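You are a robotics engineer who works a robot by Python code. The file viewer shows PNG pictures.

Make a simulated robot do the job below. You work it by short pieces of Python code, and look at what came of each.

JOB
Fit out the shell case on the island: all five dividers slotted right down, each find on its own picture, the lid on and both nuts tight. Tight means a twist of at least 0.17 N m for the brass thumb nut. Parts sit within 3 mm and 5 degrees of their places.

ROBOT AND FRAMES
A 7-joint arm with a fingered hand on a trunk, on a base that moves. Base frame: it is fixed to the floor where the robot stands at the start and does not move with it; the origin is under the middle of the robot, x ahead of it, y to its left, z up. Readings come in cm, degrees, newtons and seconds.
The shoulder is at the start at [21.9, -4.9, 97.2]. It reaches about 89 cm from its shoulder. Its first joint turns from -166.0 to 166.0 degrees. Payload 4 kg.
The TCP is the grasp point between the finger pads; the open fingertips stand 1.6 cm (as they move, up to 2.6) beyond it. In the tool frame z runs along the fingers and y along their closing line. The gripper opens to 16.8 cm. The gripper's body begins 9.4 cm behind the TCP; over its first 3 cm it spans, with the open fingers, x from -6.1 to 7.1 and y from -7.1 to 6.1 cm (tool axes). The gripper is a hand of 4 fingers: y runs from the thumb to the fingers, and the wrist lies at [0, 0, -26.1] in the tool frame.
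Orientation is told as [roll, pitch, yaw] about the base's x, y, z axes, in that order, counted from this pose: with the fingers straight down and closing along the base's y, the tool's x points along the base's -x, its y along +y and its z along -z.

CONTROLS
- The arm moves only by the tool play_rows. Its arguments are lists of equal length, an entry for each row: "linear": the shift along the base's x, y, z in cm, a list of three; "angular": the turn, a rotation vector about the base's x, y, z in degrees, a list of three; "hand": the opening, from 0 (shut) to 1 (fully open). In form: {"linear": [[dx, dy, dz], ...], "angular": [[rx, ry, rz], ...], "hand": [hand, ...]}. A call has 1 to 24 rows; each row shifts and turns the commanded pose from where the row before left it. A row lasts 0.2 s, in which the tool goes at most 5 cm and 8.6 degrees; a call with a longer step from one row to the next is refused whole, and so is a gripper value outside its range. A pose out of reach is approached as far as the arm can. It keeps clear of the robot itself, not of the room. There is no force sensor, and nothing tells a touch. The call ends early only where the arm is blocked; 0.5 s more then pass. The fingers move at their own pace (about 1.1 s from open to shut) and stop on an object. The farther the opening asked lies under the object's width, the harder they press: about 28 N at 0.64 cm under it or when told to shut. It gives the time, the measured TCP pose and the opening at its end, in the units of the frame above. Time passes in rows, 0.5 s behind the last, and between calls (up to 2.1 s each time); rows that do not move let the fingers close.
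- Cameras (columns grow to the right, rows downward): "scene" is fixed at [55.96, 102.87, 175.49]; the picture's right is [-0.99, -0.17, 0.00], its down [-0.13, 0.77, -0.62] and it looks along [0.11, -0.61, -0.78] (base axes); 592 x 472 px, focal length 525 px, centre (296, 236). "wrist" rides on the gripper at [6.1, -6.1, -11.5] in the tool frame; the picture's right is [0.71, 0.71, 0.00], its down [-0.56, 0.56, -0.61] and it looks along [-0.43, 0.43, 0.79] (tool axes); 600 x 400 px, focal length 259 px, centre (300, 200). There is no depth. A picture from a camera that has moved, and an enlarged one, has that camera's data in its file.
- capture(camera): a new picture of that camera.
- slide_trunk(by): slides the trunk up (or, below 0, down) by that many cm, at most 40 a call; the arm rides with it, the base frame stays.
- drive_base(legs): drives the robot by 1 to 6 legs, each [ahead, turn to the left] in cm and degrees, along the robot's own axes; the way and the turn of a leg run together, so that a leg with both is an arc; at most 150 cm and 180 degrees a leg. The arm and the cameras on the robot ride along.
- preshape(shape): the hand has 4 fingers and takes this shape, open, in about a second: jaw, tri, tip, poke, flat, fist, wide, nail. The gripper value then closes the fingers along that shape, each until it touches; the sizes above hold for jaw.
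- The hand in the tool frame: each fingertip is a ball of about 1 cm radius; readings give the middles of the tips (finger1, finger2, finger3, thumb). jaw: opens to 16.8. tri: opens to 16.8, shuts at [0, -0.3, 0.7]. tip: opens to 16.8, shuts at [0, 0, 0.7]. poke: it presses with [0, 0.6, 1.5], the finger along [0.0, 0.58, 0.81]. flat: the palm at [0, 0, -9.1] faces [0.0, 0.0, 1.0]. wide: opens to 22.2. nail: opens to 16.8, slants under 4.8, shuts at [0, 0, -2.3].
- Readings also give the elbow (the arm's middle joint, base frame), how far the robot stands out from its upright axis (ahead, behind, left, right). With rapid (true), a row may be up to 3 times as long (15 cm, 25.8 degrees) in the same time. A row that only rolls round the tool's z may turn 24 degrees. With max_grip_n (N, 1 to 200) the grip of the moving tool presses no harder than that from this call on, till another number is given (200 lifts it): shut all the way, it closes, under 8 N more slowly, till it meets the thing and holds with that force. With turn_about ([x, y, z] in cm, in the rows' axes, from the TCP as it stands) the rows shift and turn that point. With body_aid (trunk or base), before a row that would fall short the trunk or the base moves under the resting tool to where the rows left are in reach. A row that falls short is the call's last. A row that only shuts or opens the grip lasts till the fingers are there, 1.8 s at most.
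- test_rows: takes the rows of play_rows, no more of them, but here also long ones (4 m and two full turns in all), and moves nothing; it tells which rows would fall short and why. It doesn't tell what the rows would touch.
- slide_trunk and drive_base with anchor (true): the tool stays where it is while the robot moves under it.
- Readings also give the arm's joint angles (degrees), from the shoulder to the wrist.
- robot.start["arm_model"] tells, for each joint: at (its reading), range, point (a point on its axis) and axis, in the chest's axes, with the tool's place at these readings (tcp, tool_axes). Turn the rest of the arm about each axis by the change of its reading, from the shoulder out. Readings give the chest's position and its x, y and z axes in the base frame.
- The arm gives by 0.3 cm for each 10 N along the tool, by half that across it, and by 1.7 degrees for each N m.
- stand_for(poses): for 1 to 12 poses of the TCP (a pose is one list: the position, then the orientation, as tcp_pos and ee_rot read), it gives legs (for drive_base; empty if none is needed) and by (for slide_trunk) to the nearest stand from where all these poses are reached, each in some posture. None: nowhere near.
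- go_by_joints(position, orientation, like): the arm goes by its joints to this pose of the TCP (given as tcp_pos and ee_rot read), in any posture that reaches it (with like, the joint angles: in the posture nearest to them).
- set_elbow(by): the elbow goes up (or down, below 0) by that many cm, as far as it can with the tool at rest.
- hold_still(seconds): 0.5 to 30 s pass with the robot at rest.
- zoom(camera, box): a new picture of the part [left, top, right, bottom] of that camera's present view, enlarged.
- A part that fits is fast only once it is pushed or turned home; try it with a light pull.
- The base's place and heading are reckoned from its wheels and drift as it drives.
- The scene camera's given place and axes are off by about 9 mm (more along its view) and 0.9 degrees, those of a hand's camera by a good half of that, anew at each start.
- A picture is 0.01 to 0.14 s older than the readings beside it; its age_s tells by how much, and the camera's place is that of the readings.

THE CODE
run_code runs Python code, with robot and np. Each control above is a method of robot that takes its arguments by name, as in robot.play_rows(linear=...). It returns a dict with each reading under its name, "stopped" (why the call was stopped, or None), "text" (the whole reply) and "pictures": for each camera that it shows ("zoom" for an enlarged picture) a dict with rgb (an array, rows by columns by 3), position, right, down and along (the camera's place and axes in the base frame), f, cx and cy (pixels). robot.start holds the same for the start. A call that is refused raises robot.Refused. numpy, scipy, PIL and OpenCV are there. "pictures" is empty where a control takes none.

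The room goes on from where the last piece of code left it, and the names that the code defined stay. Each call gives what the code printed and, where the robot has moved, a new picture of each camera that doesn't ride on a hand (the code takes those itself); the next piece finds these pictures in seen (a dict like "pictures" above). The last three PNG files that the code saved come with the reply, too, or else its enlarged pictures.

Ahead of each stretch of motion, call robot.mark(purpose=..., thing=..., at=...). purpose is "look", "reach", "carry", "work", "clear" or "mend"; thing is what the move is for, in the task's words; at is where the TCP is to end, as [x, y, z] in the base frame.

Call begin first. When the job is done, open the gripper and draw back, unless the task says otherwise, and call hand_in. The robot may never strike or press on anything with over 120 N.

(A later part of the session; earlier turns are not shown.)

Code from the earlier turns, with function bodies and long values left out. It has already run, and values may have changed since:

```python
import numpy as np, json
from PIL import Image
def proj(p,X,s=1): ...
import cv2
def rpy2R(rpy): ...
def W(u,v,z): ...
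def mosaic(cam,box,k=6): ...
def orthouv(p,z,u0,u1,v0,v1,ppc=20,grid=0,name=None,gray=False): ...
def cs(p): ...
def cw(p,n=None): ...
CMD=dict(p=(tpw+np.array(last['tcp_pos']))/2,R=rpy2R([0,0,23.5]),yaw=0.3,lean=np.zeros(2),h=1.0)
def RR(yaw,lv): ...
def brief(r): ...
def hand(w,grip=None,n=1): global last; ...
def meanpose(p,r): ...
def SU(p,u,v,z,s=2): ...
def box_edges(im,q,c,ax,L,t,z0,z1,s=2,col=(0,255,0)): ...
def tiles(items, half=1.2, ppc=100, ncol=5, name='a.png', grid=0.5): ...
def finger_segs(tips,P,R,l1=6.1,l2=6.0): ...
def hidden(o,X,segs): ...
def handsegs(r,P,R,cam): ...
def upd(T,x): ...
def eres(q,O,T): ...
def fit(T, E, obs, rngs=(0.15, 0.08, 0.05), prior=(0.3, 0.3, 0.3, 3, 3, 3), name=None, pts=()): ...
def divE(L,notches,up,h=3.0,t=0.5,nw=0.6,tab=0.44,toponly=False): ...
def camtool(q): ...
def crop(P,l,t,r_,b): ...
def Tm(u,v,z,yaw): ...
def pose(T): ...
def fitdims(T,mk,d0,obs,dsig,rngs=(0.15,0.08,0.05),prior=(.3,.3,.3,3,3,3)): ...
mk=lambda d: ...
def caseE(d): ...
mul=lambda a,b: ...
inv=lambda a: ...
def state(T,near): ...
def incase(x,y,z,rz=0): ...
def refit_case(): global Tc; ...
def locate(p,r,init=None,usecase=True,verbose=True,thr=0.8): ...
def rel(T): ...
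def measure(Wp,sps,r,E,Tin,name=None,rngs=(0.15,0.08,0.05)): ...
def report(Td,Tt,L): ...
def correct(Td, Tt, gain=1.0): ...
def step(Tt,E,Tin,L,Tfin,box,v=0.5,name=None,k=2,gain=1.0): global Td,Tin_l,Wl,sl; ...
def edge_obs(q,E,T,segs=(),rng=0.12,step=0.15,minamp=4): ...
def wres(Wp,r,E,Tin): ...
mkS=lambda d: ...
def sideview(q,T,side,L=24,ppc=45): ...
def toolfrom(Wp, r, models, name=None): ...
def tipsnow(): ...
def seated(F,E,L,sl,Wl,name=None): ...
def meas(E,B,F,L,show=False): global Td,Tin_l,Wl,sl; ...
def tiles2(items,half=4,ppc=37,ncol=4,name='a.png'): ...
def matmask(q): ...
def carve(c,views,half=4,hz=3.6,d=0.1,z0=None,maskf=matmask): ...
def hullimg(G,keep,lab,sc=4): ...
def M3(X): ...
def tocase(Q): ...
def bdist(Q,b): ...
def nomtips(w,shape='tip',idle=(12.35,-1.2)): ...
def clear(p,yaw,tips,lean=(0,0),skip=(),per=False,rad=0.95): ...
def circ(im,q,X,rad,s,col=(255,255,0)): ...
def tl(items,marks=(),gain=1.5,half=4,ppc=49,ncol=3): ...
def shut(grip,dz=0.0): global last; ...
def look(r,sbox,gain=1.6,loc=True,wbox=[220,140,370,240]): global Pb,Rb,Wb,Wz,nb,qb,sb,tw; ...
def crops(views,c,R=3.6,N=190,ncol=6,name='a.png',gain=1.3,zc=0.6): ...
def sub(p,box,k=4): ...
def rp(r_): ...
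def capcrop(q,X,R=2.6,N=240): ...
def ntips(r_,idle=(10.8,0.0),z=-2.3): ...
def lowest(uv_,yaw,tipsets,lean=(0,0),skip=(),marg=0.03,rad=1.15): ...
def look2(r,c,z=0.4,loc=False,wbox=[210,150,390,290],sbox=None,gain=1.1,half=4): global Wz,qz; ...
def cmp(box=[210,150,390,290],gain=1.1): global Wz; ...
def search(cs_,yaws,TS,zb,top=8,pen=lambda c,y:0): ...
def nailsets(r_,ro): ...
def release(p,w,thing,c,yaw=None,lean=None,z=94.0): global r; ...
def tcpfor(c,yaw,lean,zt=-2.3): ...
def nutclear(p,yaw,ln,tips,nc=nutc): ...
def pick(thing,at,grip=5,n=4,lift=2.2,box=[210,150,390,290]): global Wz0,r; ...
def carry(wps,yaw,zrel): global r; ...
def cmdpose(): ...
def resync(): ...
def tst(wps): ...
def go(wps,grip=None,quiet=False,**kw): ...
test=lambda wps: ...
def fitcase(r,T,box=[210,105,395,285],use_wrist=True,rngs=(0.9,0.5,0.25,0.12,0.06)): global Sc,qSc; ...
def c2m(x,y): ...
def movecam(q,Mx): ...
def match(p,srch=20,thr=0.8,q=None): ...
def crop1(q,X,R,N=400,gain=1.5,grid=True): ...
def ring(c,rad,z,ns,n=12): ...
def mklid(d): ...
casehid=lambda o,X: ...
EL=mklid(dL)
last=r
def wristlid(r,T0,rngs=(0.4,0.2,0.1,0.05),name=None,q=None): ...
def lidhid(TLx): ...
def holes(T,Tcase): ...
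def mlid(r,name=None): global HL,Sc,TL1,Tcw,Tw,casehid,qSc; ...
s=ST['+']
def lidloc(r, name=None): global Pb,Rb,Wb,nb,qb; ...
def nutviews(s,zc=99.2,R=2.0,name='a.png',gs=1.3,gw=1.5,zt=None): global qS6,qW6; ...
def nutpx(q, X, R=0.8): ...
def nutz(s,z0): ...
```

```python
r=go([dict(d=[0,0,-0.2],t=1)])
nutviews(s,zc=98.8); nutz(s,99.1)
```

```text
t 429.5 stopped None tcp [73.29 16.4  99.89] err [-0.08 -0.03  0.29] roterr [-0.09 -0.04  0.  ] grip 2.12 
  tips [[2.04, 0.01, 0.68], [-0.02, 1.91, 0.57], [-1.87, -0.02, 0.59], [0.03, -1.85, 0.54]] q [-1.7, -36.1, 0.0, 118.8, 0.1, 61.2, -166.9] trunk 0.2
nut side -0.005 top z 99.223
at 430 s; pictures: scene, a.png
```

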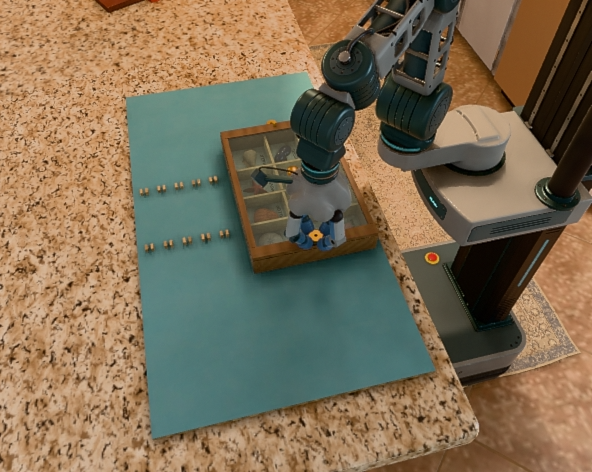

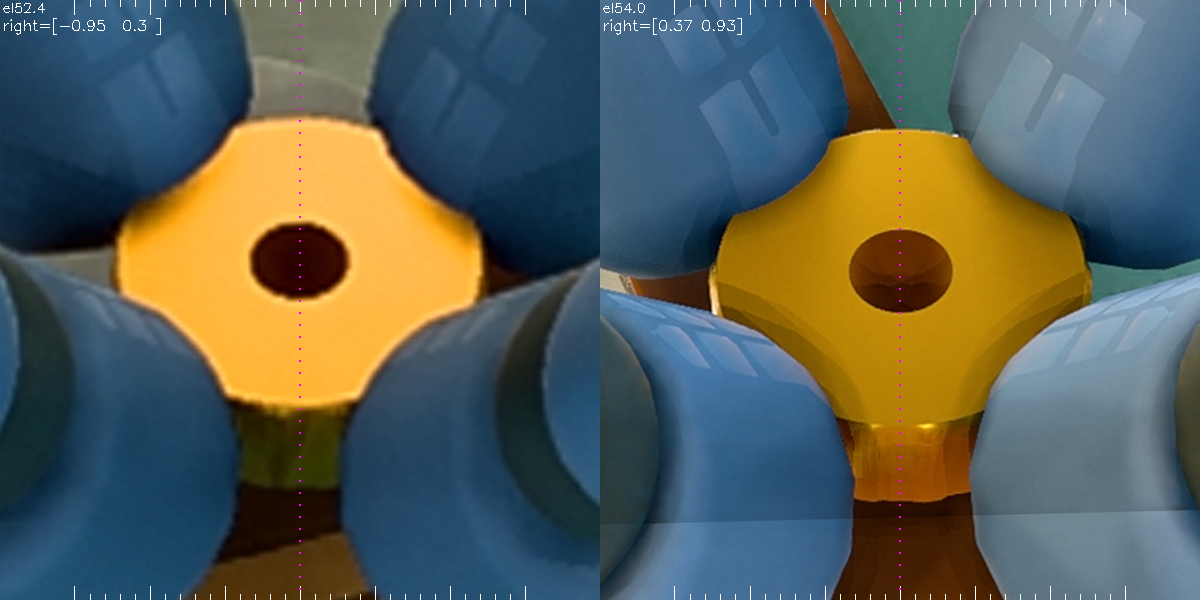

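```python
def rollrows(deg,step=23.8):
    n=int(np.ceil(abs(deg)/step-1e-9))+1; a=np.ones(n); a[0]=a[-1]=0.5; return list(a*deg/a.sum())
def roll(deg,step=23.8,pre=(),post=(),grip=None):
    # pre/post: rows of (dz, opening cm)
    global last
    L=[];An=[];H=[]; h=CMD['h']; dz=0
    for z_,w_ in pre: h=w_/16.8; L.append([0,0,z_]); An.append([0,0,0]); H.append(h); dz+=z_
    for a in rollrows(deg,step): L.append([0,0,0]); An.append([0,0,float(a)]); H.append(h)
    for z_,w_ in post: h=w_/16.8; L.append([0,0,z_]); An.append([0,0,0]); H.append(h); dz+=z_
    t=robot.test_rows(linear=L,angular=An,hand=H)['text'].split('\n')[0]
    if 'every row is in reach' not in t: raise RuntimeError('not moved: '+t)
    ex={} if grip is None else dict(max_grip_n=grip)
    r=robot.play_rows(linear=L,angular=An,hand=[float(x) for x in H],**ex)
    CMD['yaw']+=deg; CMD['R']=RR(CMD['yaw'],CMD['lean']); CMD['p']=CMD['p']+[0,0,dz]; CMD['h']=h; last=r; brief(r); return r
print(CMD['lean'],np.degrees(np.arccos(-CMD['R'][2,2])))
robot.mark(purpose='work',thing='brass thumb nut',at=CMD['p'].tolist())
r=roll(-333)
nutviews(s,zc=98.8); nutz(s,99.1)
```

```text
[0. 0.] 8.537736462515939e-07
t 433.2 stopped None tcp [73.32 16.34 99.81] err [-0.05 -0.09  0.21] roterr [0. 0. 0.] grip 2.02 
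  tips [[2.04, 0.01, 0.68], [-0.02, 1.91, 0.57], [-1.87, -0.02, 0.59], [0.05, -1.92, 0.65]] q [-49.7, 37.3, 0.4, 118.6, 0.2, 60.9, 140.6] trunk 0.2
nut side -0.004 top z 99.124
at 433 s; pictures: scene, a.png
```

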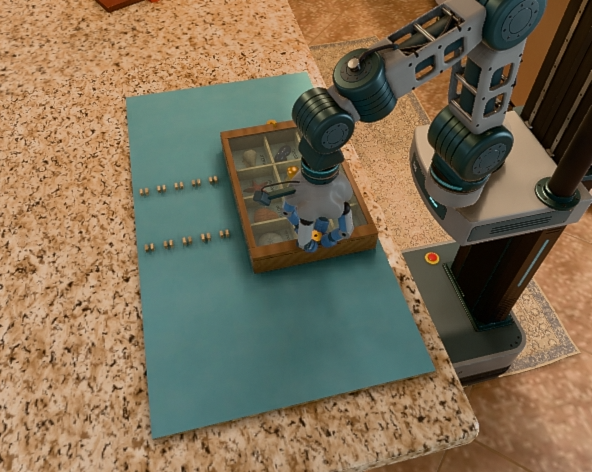

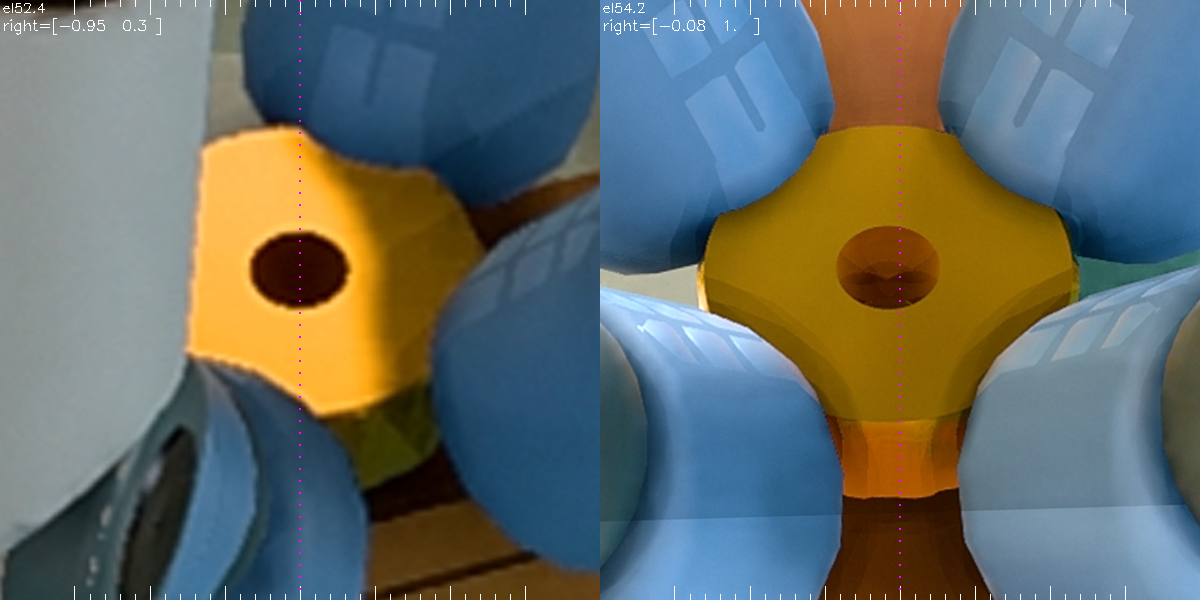

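```python
def stroke(deg=345,dz=-0.08,grip=10,back=None,w=3.2):
    global r
    r=roll(back or deg,pre=[(0,w)],grip=20)
    r=roll(-deg,pre=([(dz,w)] if dz else [])+[(0,0)],grip=grip)
    return r
r=stroke(deg=345,back=335,dz=0)
nutviews(s,zc=98.8); nutz(s,99.0)
```

```text
t 437.6 stopped None tcp [73.4  16.47 99.73] err [0.04 0.03 0.13] roterr [-0.36 -0.18  0.1 ] grip 3.08 
  tips [[2.47, -0.01, 0.64], [0.04, 2.59, 0.73], [-2.5, 0.0, 0.67], [-0.01, -2.51, 0.67]] q [-1.5, -36.9, 0.4, 118.7, 0.8, 60.9, -169.0] trunk 0.2
t 442.2 stopped None tcp [73.26 16.48 99.5 ] err [-0.11  0.05 -0.1 ] roterr [0.08 0.21 0.1 ] grip 2.0 
  tips [[1.97, 0.01, 0.59], [-0.03, 2.01, 0.74], [-1.83, 0.01, 0.73], [0.03, -1.82, 0.71]] q [-50.7, 38.9, 1.0, 118.3, -0.1, 60.7, 150.1] trunk 0.2
nut side -0.003 top z 99.028
at 442 s; pictures: scene, a.png
```

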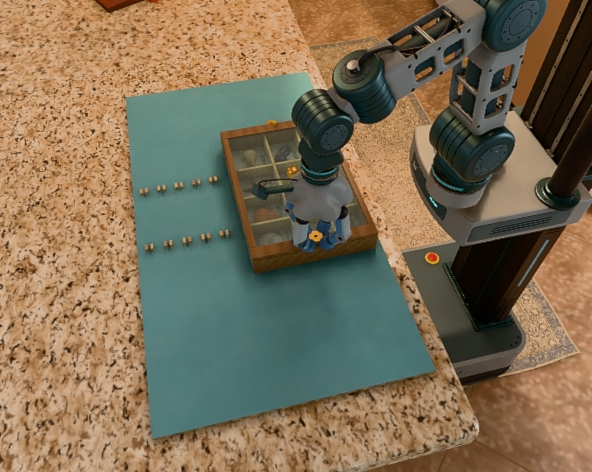

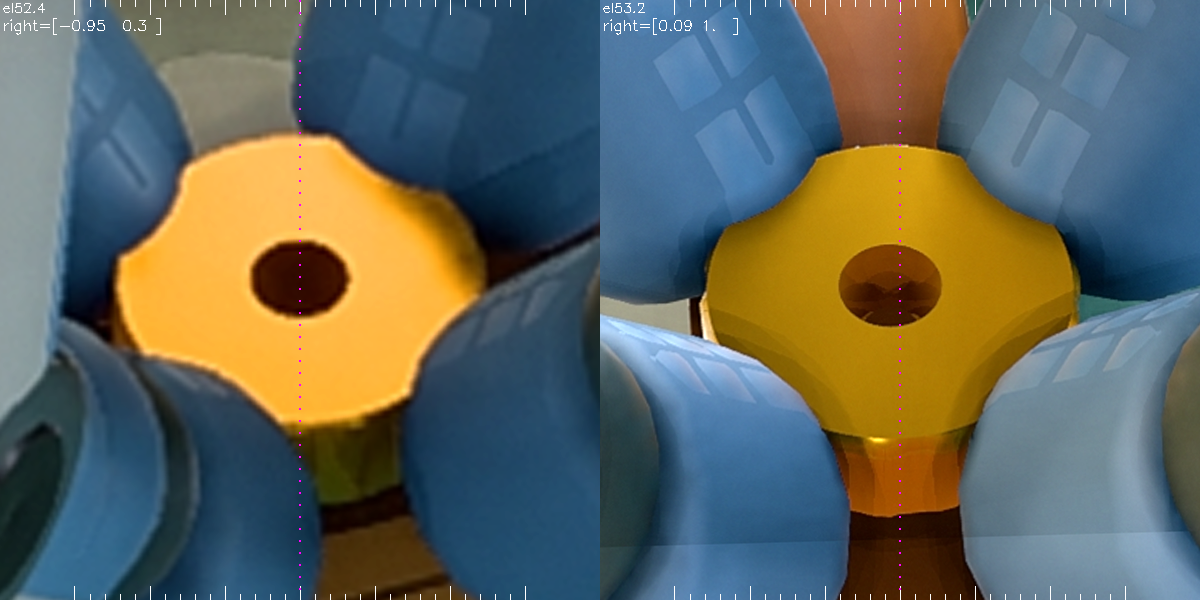

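```python
zs=[99.028]
for i in range(3):
    r=stroke(deg=358,back=116-CMD['yaw'],dz=-0.08)
    nutviews(s,zc=98.6); z_=nutz(s,zs[-1]-0.1); zs.append(z_)
    if z_ is None or zs[-2]-z_<0.08 or r['stopped']: break
print(zs,M3(CMD['p']))
```

```text
t 446.6 stopped None tcp [73.38 16.41 99.55] err [ 0.01 -0.02 -0.05] roterr [-0.36 -0.18  0.1 ] grip 3.11 
  tips [[2.59, 0.04, 0.68], [-0.06, 2.52, 0.61], [-2.54, 0.0, 0.78], [0.02, -2.49, 0.66]] q [-1.5, -37.0, 0.5, 118.8, 0.9, 60.8, -168.0] trunk 0.2
t 451.5 stopped None tcp [73.45 16.48 99.53] err [0.09 0.04 0.01] roterr [-0.23  0.22 -0.6 ] grip 2.12 
  tips [[1.91, -0.07, 0.57], [0.02, 1.89, 0.75], [-1.89, 0.06, 0.6], [0.05, -1.9, 0.58]] q [-52.3, 40.9, 1.9, 117.4, 0.3, 60.9, 164.0] trunk 0.2
nut side -0.000 top z 98.929
t 456.2 stopped None tcp [73.22 16.51 99.49] err [-0.15  0.08 -0.03] roterr [-0.18 -0.09  0.2 ] grip 3.02 
  tips [[2.52, 0.02, 0.65], [-0.02, 2.5, 0.71], [-2.48, -0.04, 0.72], [0.02, -2.6, 0.7]] q [-1.2, -37.3, 0.4, 118.9, 0.3, 60.8, -167.7] trunk 0.2
t 460.5 stopped None tcp [73.58 16.76 99.46] err [0.22 0.32 0.02] roterr [ 0.32 -0.39  0.1 ] grip 1.54 
  tips [[1.03, -0.03, 0.32], [-0.03, 1.03, 0.31], [-0.59, 0.0, -0.04], [-0.02, -1.09, 0.38]] q [-52.0, 40.6, 1.5, 117.8, -0.4, 60.1, 164.0] trunk 0.2
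hole not seen
[99.028, np.float64(98.92898938952848), None] [73.37 16.43 99.44]
at 461 s; pictures: scene, a.png
```

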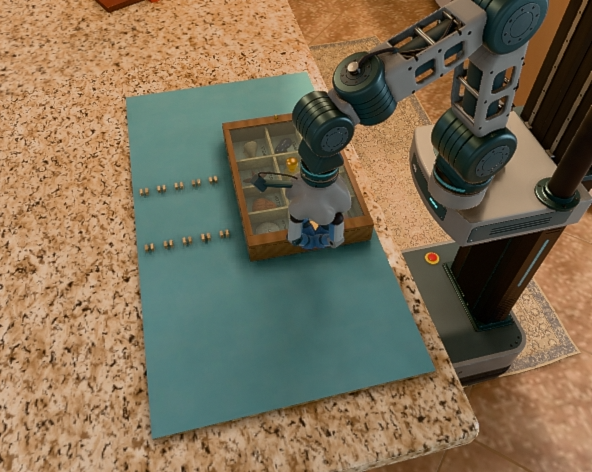

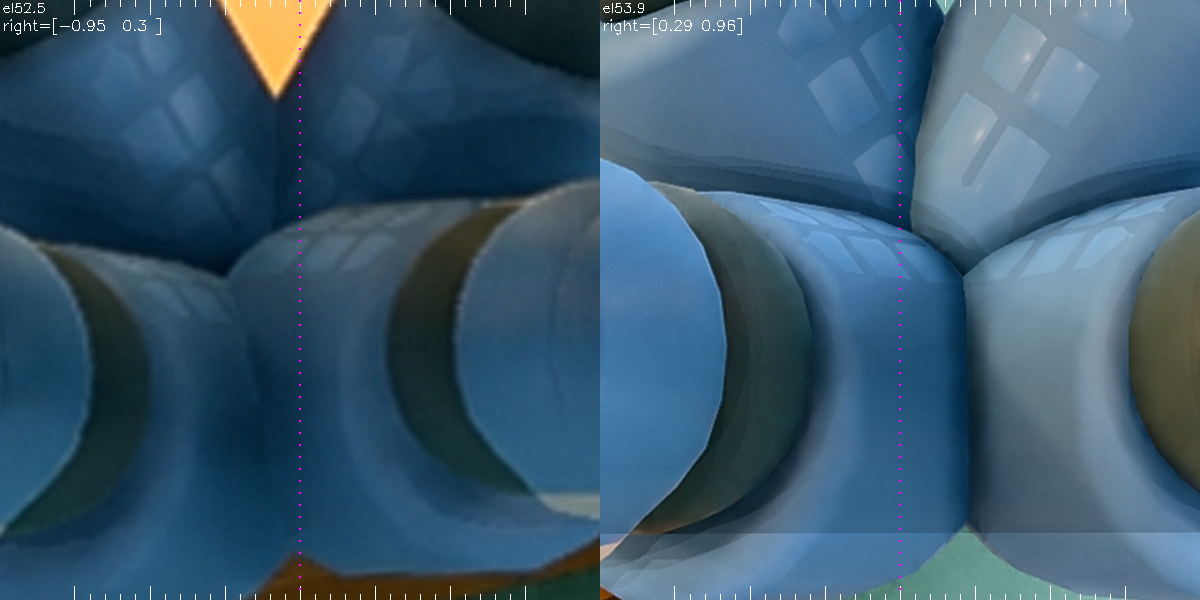

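```python
Sc=mosaic('scene',[200,90,400,285],6); qSc=cs(Sc); Image.fromarray(np.clip(Sc['rgb']*1.2,0,255).astype(np.uint8)).save('s.png')
Wb=mosaic('wrist',[0,0,600,400],2); Image.fromarray(np.clip(Wb['rgb']*1.2,0,255).astype(np.uint8)).save('w.png')
Image.fromarray(np.clip(orthouv(qSc,97.43,58,90,-27,20,ppc=26,grid=2)*1.3,0,255).astype(np.uint8)).save('a.png')
print(r['text'])
```

```text
time_s: 460.5
tcp_pos: [61.03, 44.39, 99.46]
ee_rot: [-0.5, -0.1, 141.3]
grip_width: 1.54
shape: jaw
fingertips: [[1.03, -0.03, 0.32], [-0.03, 1.03, 0.31], [-0.59, 0.0, -0.04], [-0.02, -1.09, 0.38]]
joint angles: [-52.0, 40.6, 1.5, 117.8, -0.4, 60.1, 164.0]
elbow: [38.98, 28.93, 136.5]
joints allow a turn about the tool's z of: [10.0, -360.0]
trunk travel left (down, up): [-58.8, 0.2]
robot x, y, heading: [25.93, 8.05, 23.7]
stands out: [57.9, 25.5, 26.7, 26.7]
chest position: [25.68, 7.9, 110.38]
chest axes: [[0.9168, 0.3993, -0.0006], [-0.3993, 0.9168, -0.001], [0.0001, 0.0012, 1.0]]
at 462 s; pictures: s.png, w.png, a.png
```

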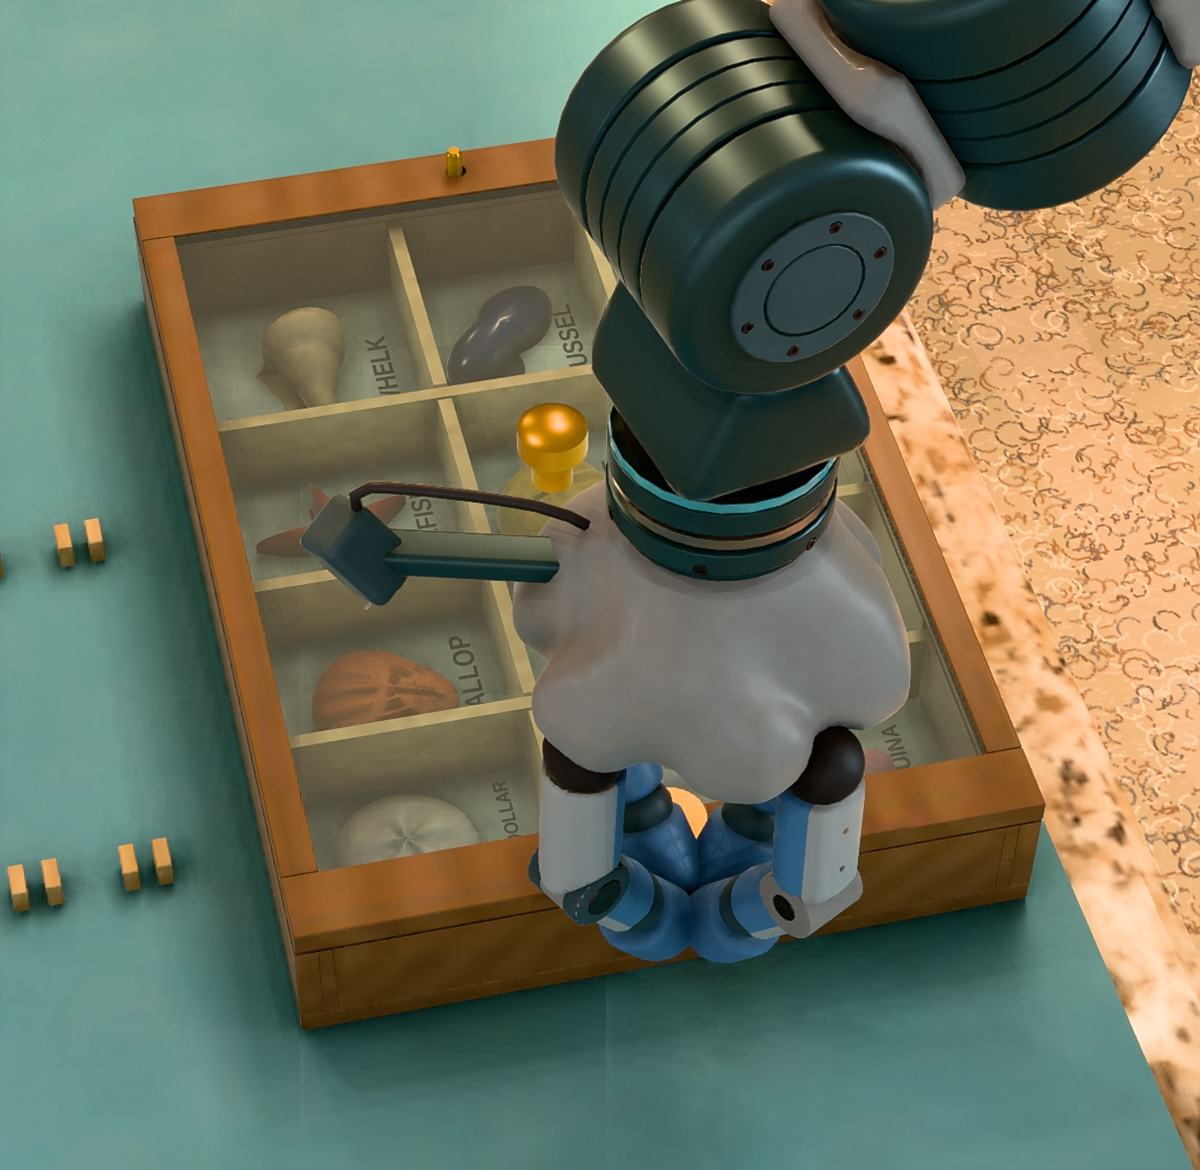

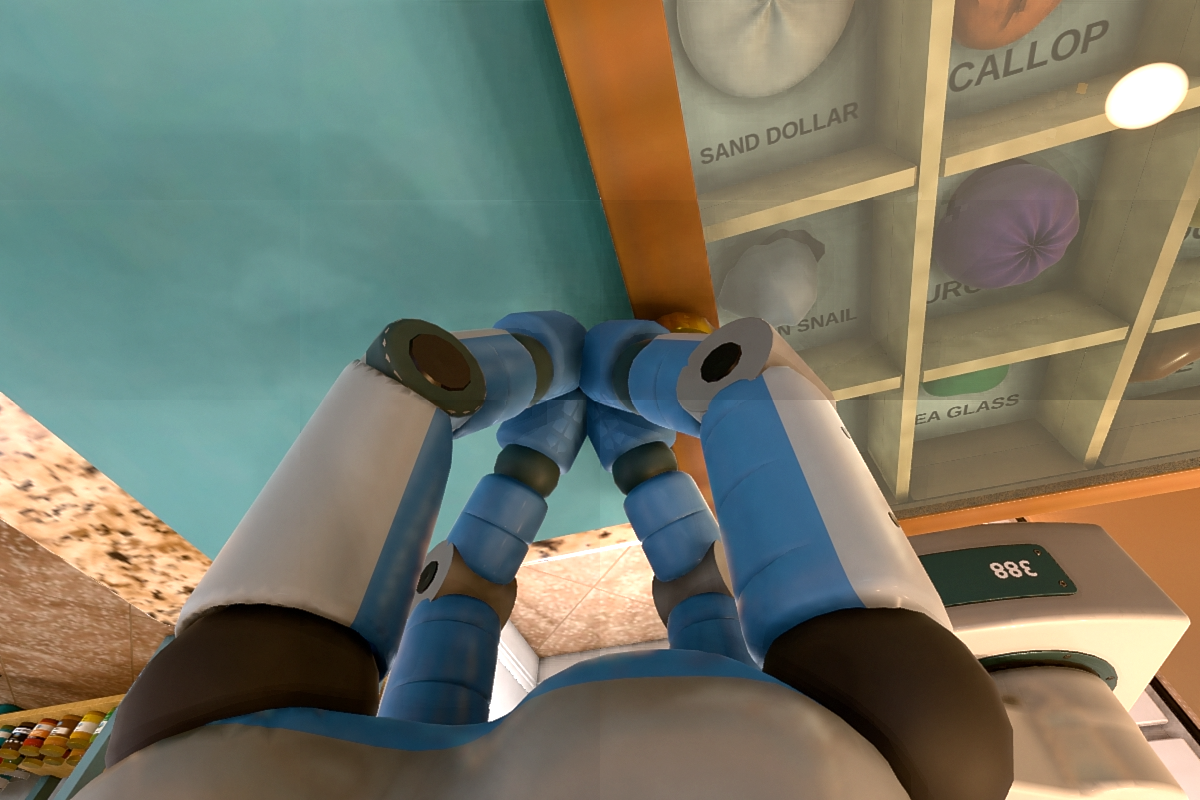

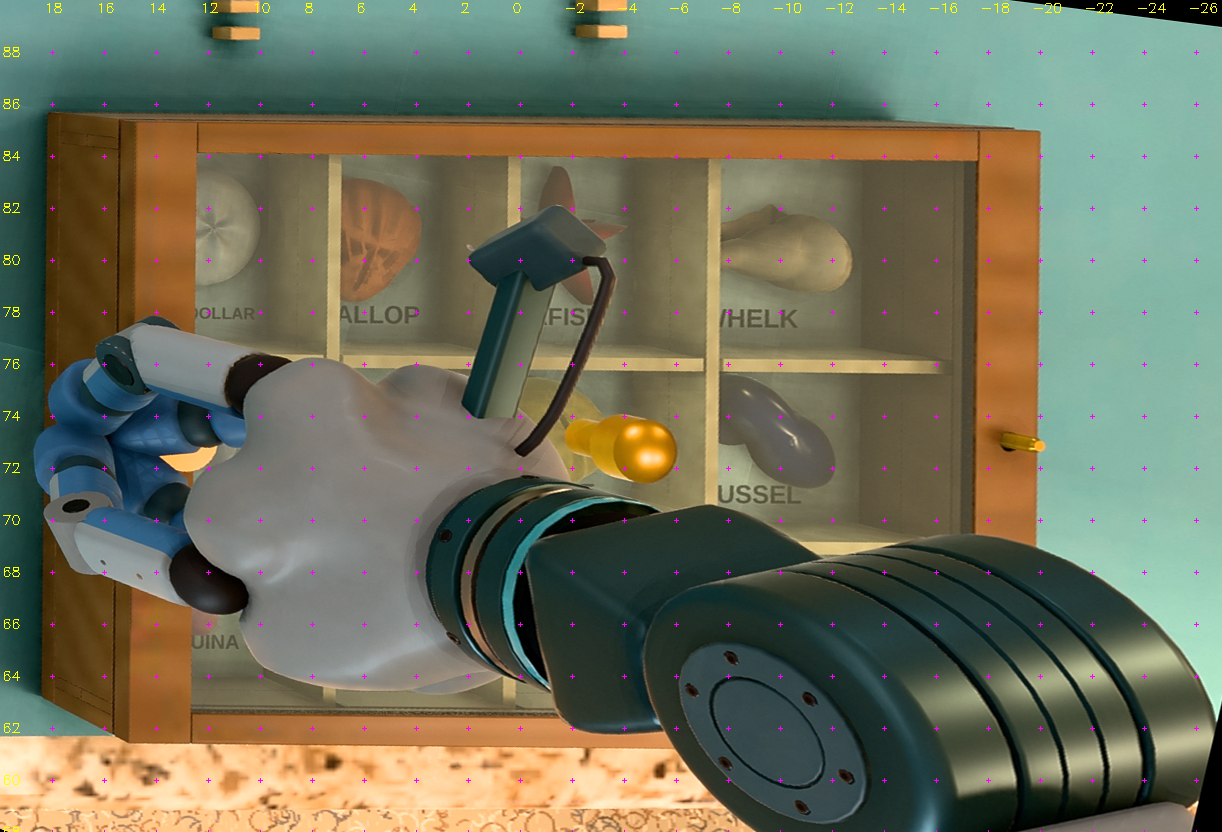

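```python
robot.mark(purpose='mend',thing='brass thumb nut',at=W(73.1,14.0,102).tolist())
r=go([dict(d=[0,0.25,2.3],v=1.2)])
Sc=mosaic('scene',[200,90,400,285],6); qSc=cs(Sc)
ELf=[e for e in EL if e[0][2]==0 and np.linalg.norm(np.array(e[0])-e[1])>1]
P_=np.array(r['tcp_pos']); R_=rpy2R(r['ee_rot'])
OCCarm=[(P_+[0,0,26],np.array(r['elbow']),8.0),(P_+[0,0,26],P_+[0,0,36],8.0)]
TL3,_=fit(Tm(73.3,-2.45,97.43,89.4),ELf,[(qSc,handsegs(r,P_,R_,'scene')+OCCarm,None)],rngs=(0.4,0.2,0.1,0.05),prior=(1,1,.003,.01,.01,2),name='g'); print(pose(TL3))
Wb=mosaic('wrist',[0,0,600,400],2); Image.fromarray(np.clip(Wb['rgb']*1.2,0,255).astype(np.uint8)).save('w.png')
```

```text
t 463.0 stopped None tcp [ 73.38  16.44 101.73] err [ 0.02 -0.24 -0.01] roterr [ 0.01 -0.22 -0.1 ] grip 0.0 
  tips [[0.83, -0.01, 0.66], [-0.06, 0.89, 0.83], [-0.93, 0.0, 0.75], [-0.04, -0.97, 0.87]] q [-51.8, 40.1, -0.4, 115.2, 0.0, 65.0, 164.0] trunk 0.2
fit dx [ 0.06  0.11 -0.    0.   -0.07 -0.01] sd [0.006, 0.004, 0.003, 0.01, 0.022, 0.022] n [826] med [0.016]
pos [73.188, -2.511, 97.43] yaw 89.41 x-slope -0.07 y-slope -0.00
at 463 s; pictures: scene, g0.png, w.png
```

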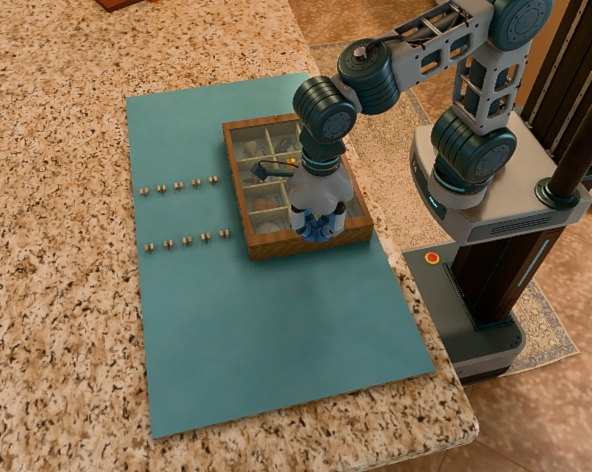

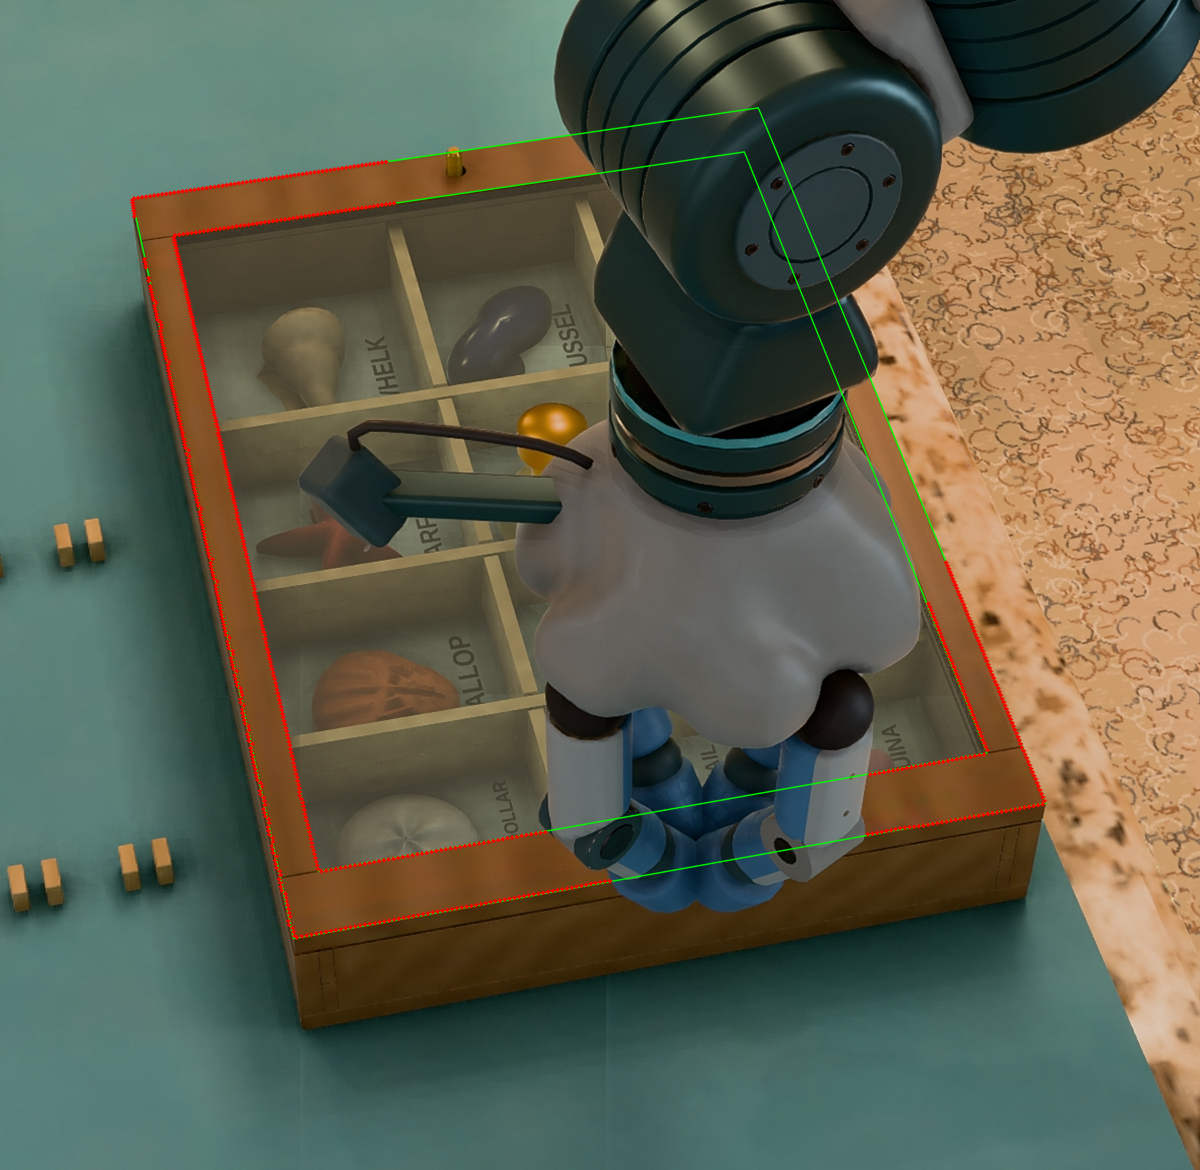

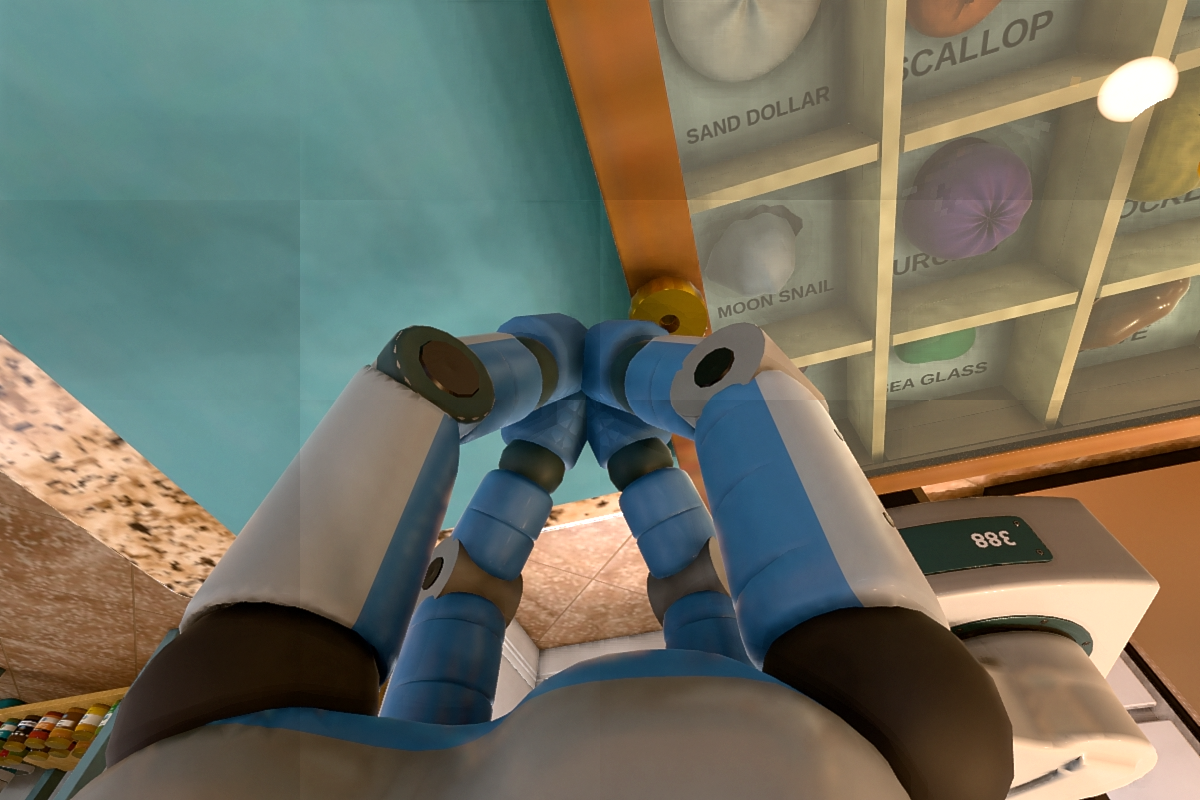

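```python
s=np.array([73.34,13.9,96.7])
r=go([dict(p=[73.36,13.95,101.5],yaw=CMD['yaw']+88,w=3.4)],grip=20)
nutviews(s,zc=98.5); nutz(s,98.85)
```

```text
t 465.8 stopped None tcp [ 73.45  13.86 101.63] err [ 0.09 -0.09  0.13] roterr [ 0.   0.  -0.1] grip 3.47 
  tips [[2.69, -0.03, 0.56], [-0.01, 2.74, 0.65], [-2.61, -0.03, 0.69], [-0.03, -2.6, 0.61]] q [-39.3, 27.0, -5.4, 121.0, -0.1, 64.3, 76.8] trunk 0.2
nut side -0.062 top z 98.785
at 466 s; pictures: scene, a.png
```

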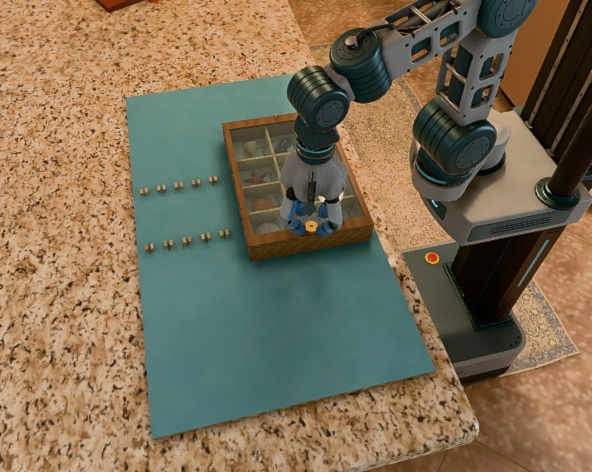

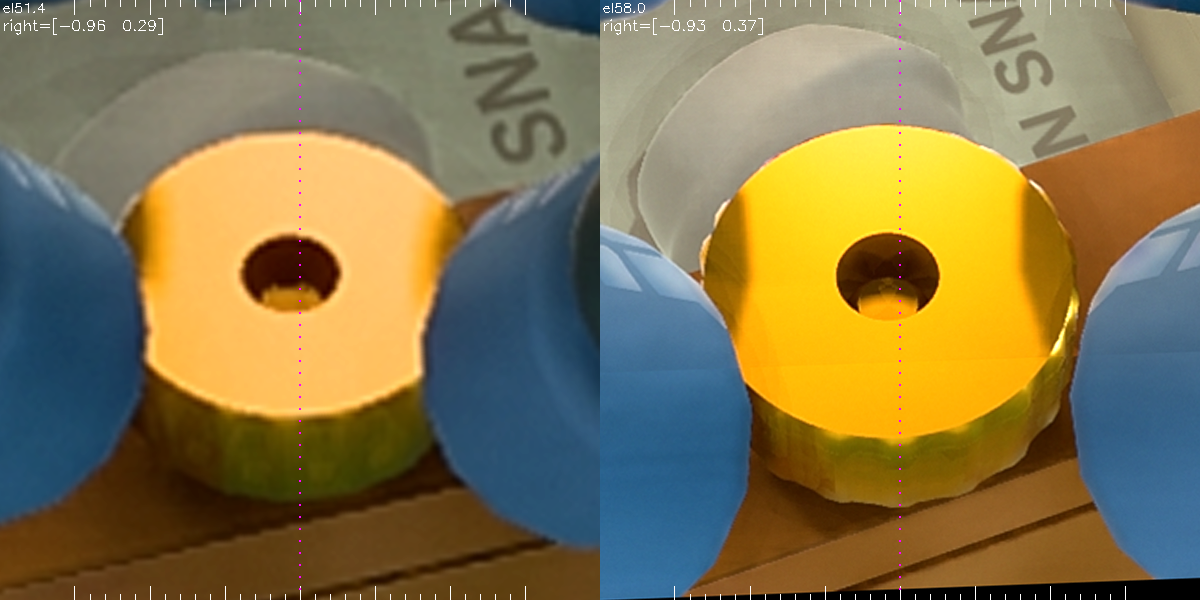

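```python
s=np.array([73.43,13.98,96.7])
robot.mark(purpose='reach',thing='brass thumb nut',at=W(73.45,13.98,99.45).tolist())
r=go([dict(p=[73.45,13.98,99.45],v=0.9)])
def nutintool(ztop):
    q=cw(mosaic('wrist',[245,145,345,235],6)); P_,R_=camtool(q); X=P_*[1,1,0]+[0,0,ztop]
    im=orthouv(q,ztop,M3(P_)[0]-1.5,M3(P_)[0]+1.5,M3(P_)[1]-1.5,M3(P_)[1]+1.5,ppc=200); im=np.clip(im*1.2,0,255).astype(np.uint8)
    for rad in (0.335,1.22): cv2.circle(im,(300,300),int(rad*200),(255,0,255),1,cv2.LINE_AA)
    print('tcp cam',M3(P_)); return im,q
im,q0=nutintool(98.87); Image.fromarray(im).save('b.png')
nutviews(s,zc=98.5)
```

```text
t 466.9 stopped None tcp [73.42 13.97 99.51] err [-0.03 -0.01  0.06] roterr [-0.04  0.09 -0.  ] grip 3.47 
  tips [[2.69, -0.03, 0.56], [-0.01, 2.74, 0.65], [-2.61, -0.03, 0.69], [-0.03, -2.6, 0.61]] q [-39.4, 27.1, -3.6, 123.6, -0.1, 60.0, 76.8] trunk 0.2
tcp cam [73.32 14.02 99.39]
at 467 s; pictures: scene, b.png, a.png
```

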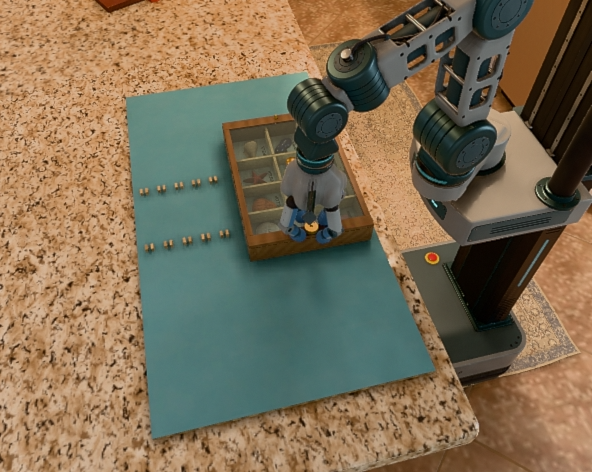

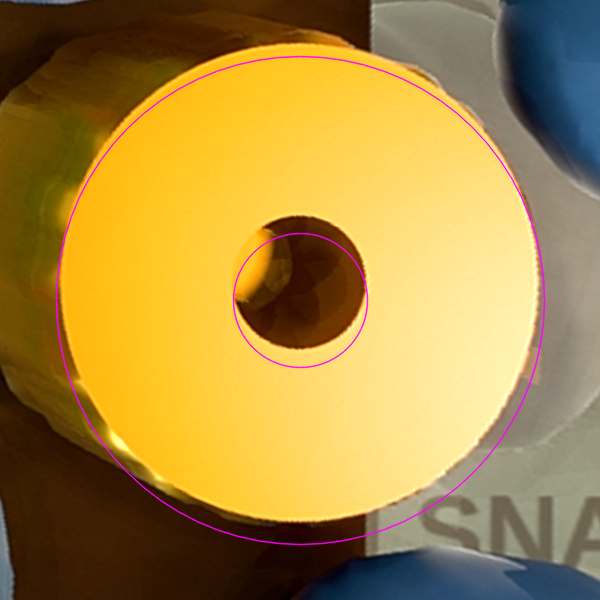

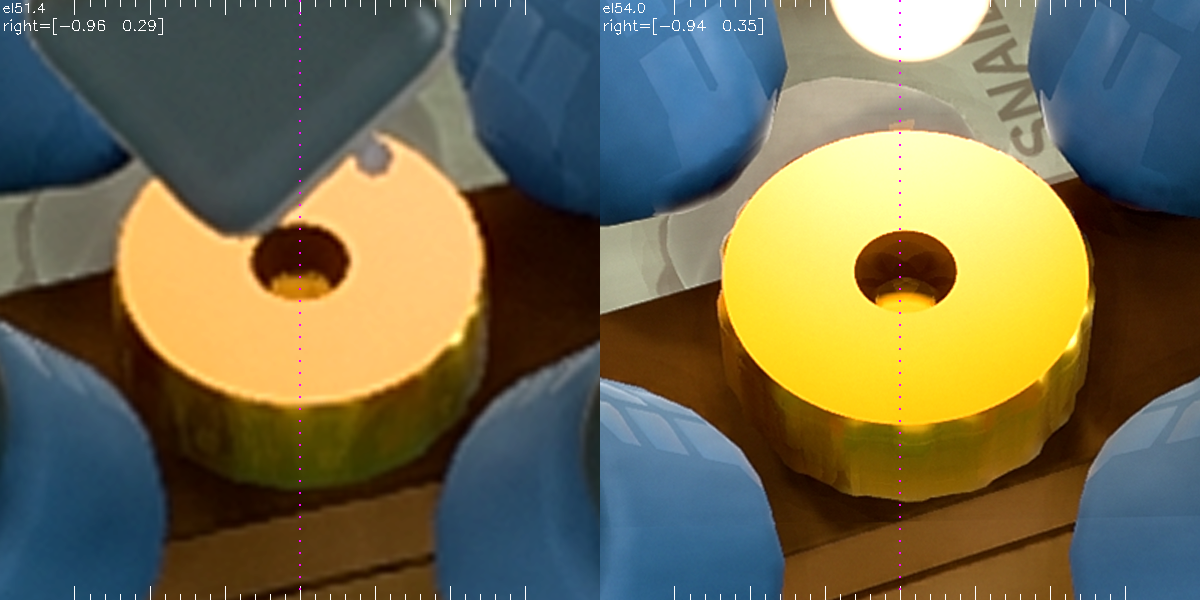

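```python
print(M3(CMD['p']),CMD['yaw'],CMD['h']*16.8)
robot.mark(purpose='work',thing='brass thumb nut',at=W(73.53,13.98,99.47).tolist())
r=go([dict(d=[0.08,0,0.02],t=1)])
r=hand(0,grip=20,n=1)
TLf=TL3
def band(q,ztop,name=None):
    # the nut's side unwrapped, in the tool's frame (angle from the camera's side), and its top
    P_,R_=camtool(q); a0=np.radians(-45); th=np.radians(np.arange(-40,40,0.125)); zz=np.arange(-0.15,1.1,0.005); zt=P_[2]-ztop
    TH,ZZ=np.meshgrid(th,zz); X=P_+np.stack([1.21*np.cos(a0+TH),1.21*np.sin(a0+TH),zt+ZZ],-1)@R_.T
    px=proj(q,X).astype(np.float32); return cv2.remap(np.asarray(q['rgb']).astype(np.uint8),px[...,0]-.5,px[...,1]-.5,cv2.INTER_CUBIC)
def twist(r,ztop,tag):
    global Wb
    Wb=mosaic('wrist',[0,0,600,400],2); q0=cw(Wb); P_,R_=camtool(q0)
    T,_=fit(TLf,ELf,[(q0,handsegs(r,P_,R_,'wrist'),None)],rngs=(0.3,0.12,0.05),prior=(.15,.15,.15,.12,.12,.6))
    Th=mul(mul(TLf,inv(T)),(R_,P_)); x=M3(Th[0][:,0]); yw=np.degrees(np.arctan2(-x[1],-x[0])); lag=(yw-CMD['yaw']+180)%360-180
    q=cw(mosaic('wrist',[245,145,345,235],6)); b=band(q,P_[2]-(Th[1][2]-ztop)); b=np.clip(b*1.4,0,255).astype(np.uint8)
    for a in range(0,640,40): b[:10,a]=255
    cv2.putText(b,'%s yaw %.1f lag %.2f'%(tag,CMD['yaw'],lag),(5,25),0,0.5,(255,255,255),1); BANDS.append(b)
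    print(tag,'hand on lid',np.round(M3(Th[1]),2),'lag %.2f'%lag); Image.fromarray(np.vstack(BANDS[-4:])).save('a.png'); return lag
BANDS=[]; twist(r,98.9,'grip'); Image.fromarray(Wb['rgb']).save('w.png')
```

```text
[73.45 13.98 99.45] -154.0 3.4000000000000004
t 467.2 stopped None tcp [73.41 13.98 99.53] err [-0.12 -0.    0.06] roterr [0. 0. 0.] grip 3.47 
  tips [[2.69, -0.03, 0.56], [-0.01, 2.74, 0.65], [-2.61, -0.03, 0.69], [-0.03, -2.6, 0.61]] q [-39.4, 27.1, -3.6, 123.6, -0.1, 60.0, 76.8] trunk 0.2
t 468.6 stopped None tcp [73.41 13.96 99.5 ] err [-0.12 -0.02  0.03] roterr [ 0.   0.  -0.1] grip 2.04 
  tips [[1.9, 0.0, 0.53], [-0.02, 1.99, 0.63], [-1.85, 0.02, 0.69], [0.14, -1.82, 0.59]] q [-39.4, 27.1, -3.6, 123.6, 0.0, 59.9, 76.8] trunk 0.2
fit dx [-0.    0.02  0.05 -0.13 -0.01  0.02] sd [0.035, 0.044, 0.027, 0.279, 0.113, 0.133] n [216] med [0.007]
grip hand on lid [73.33 14.   99.44] lag -0.02
at 469 s; pictures: scene, a.png, w.png
```

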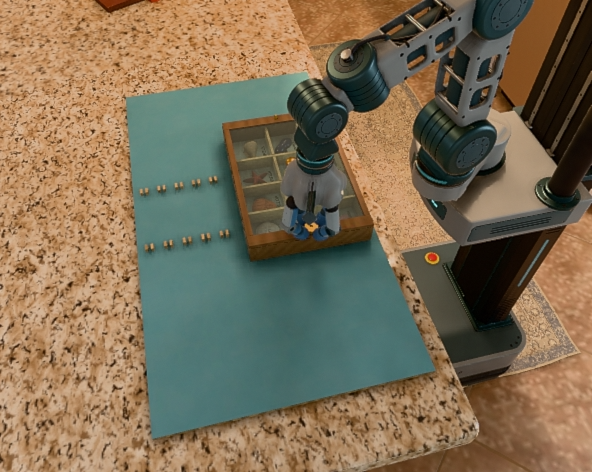

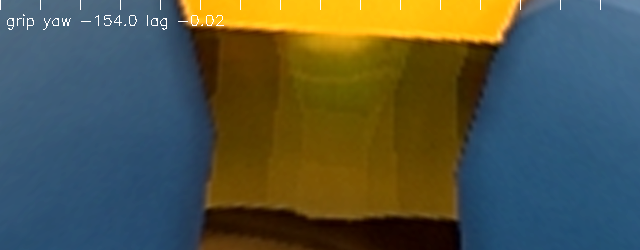

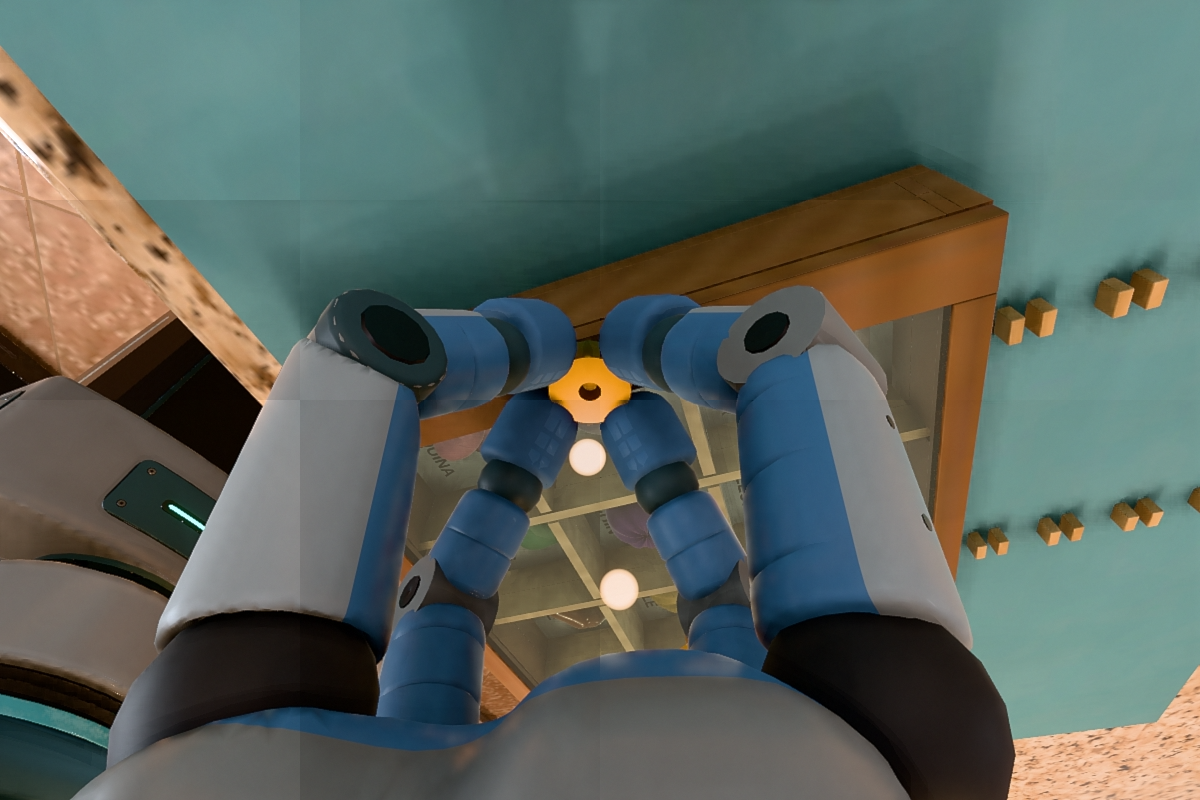

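```python
r=roll(-8,step=4); twist(r,98.9,'-8')
```

```text
t 469.5 stopped None tcp [73.42 13.97 99.49] err [-0.11 -0.01  0.02] roterr [-0.16  0.16  0.1 ] grip 2.09 
  tips [[1.9, 0.0, 0.53], [-0.02, 1.99, 0.63], [-1.79, 0.02, 0.62], [0.14, -1.82, 0.59]] q [-40.5, 28.6, -3.2, 123.2, 0.2, 60.0, 84.0] trunk 0.2
fit dx [-0.32  0.05 -0.15 -0.06  0.02  0.05] sd [0.02, 0.021, 0.014, 0.139, 0.11, 0.075] n [343] med [0.007]
-8 hand on lid [73.38 13.57 99.36] lag 0.13
at 469 s; pictures: scene, a.png
```

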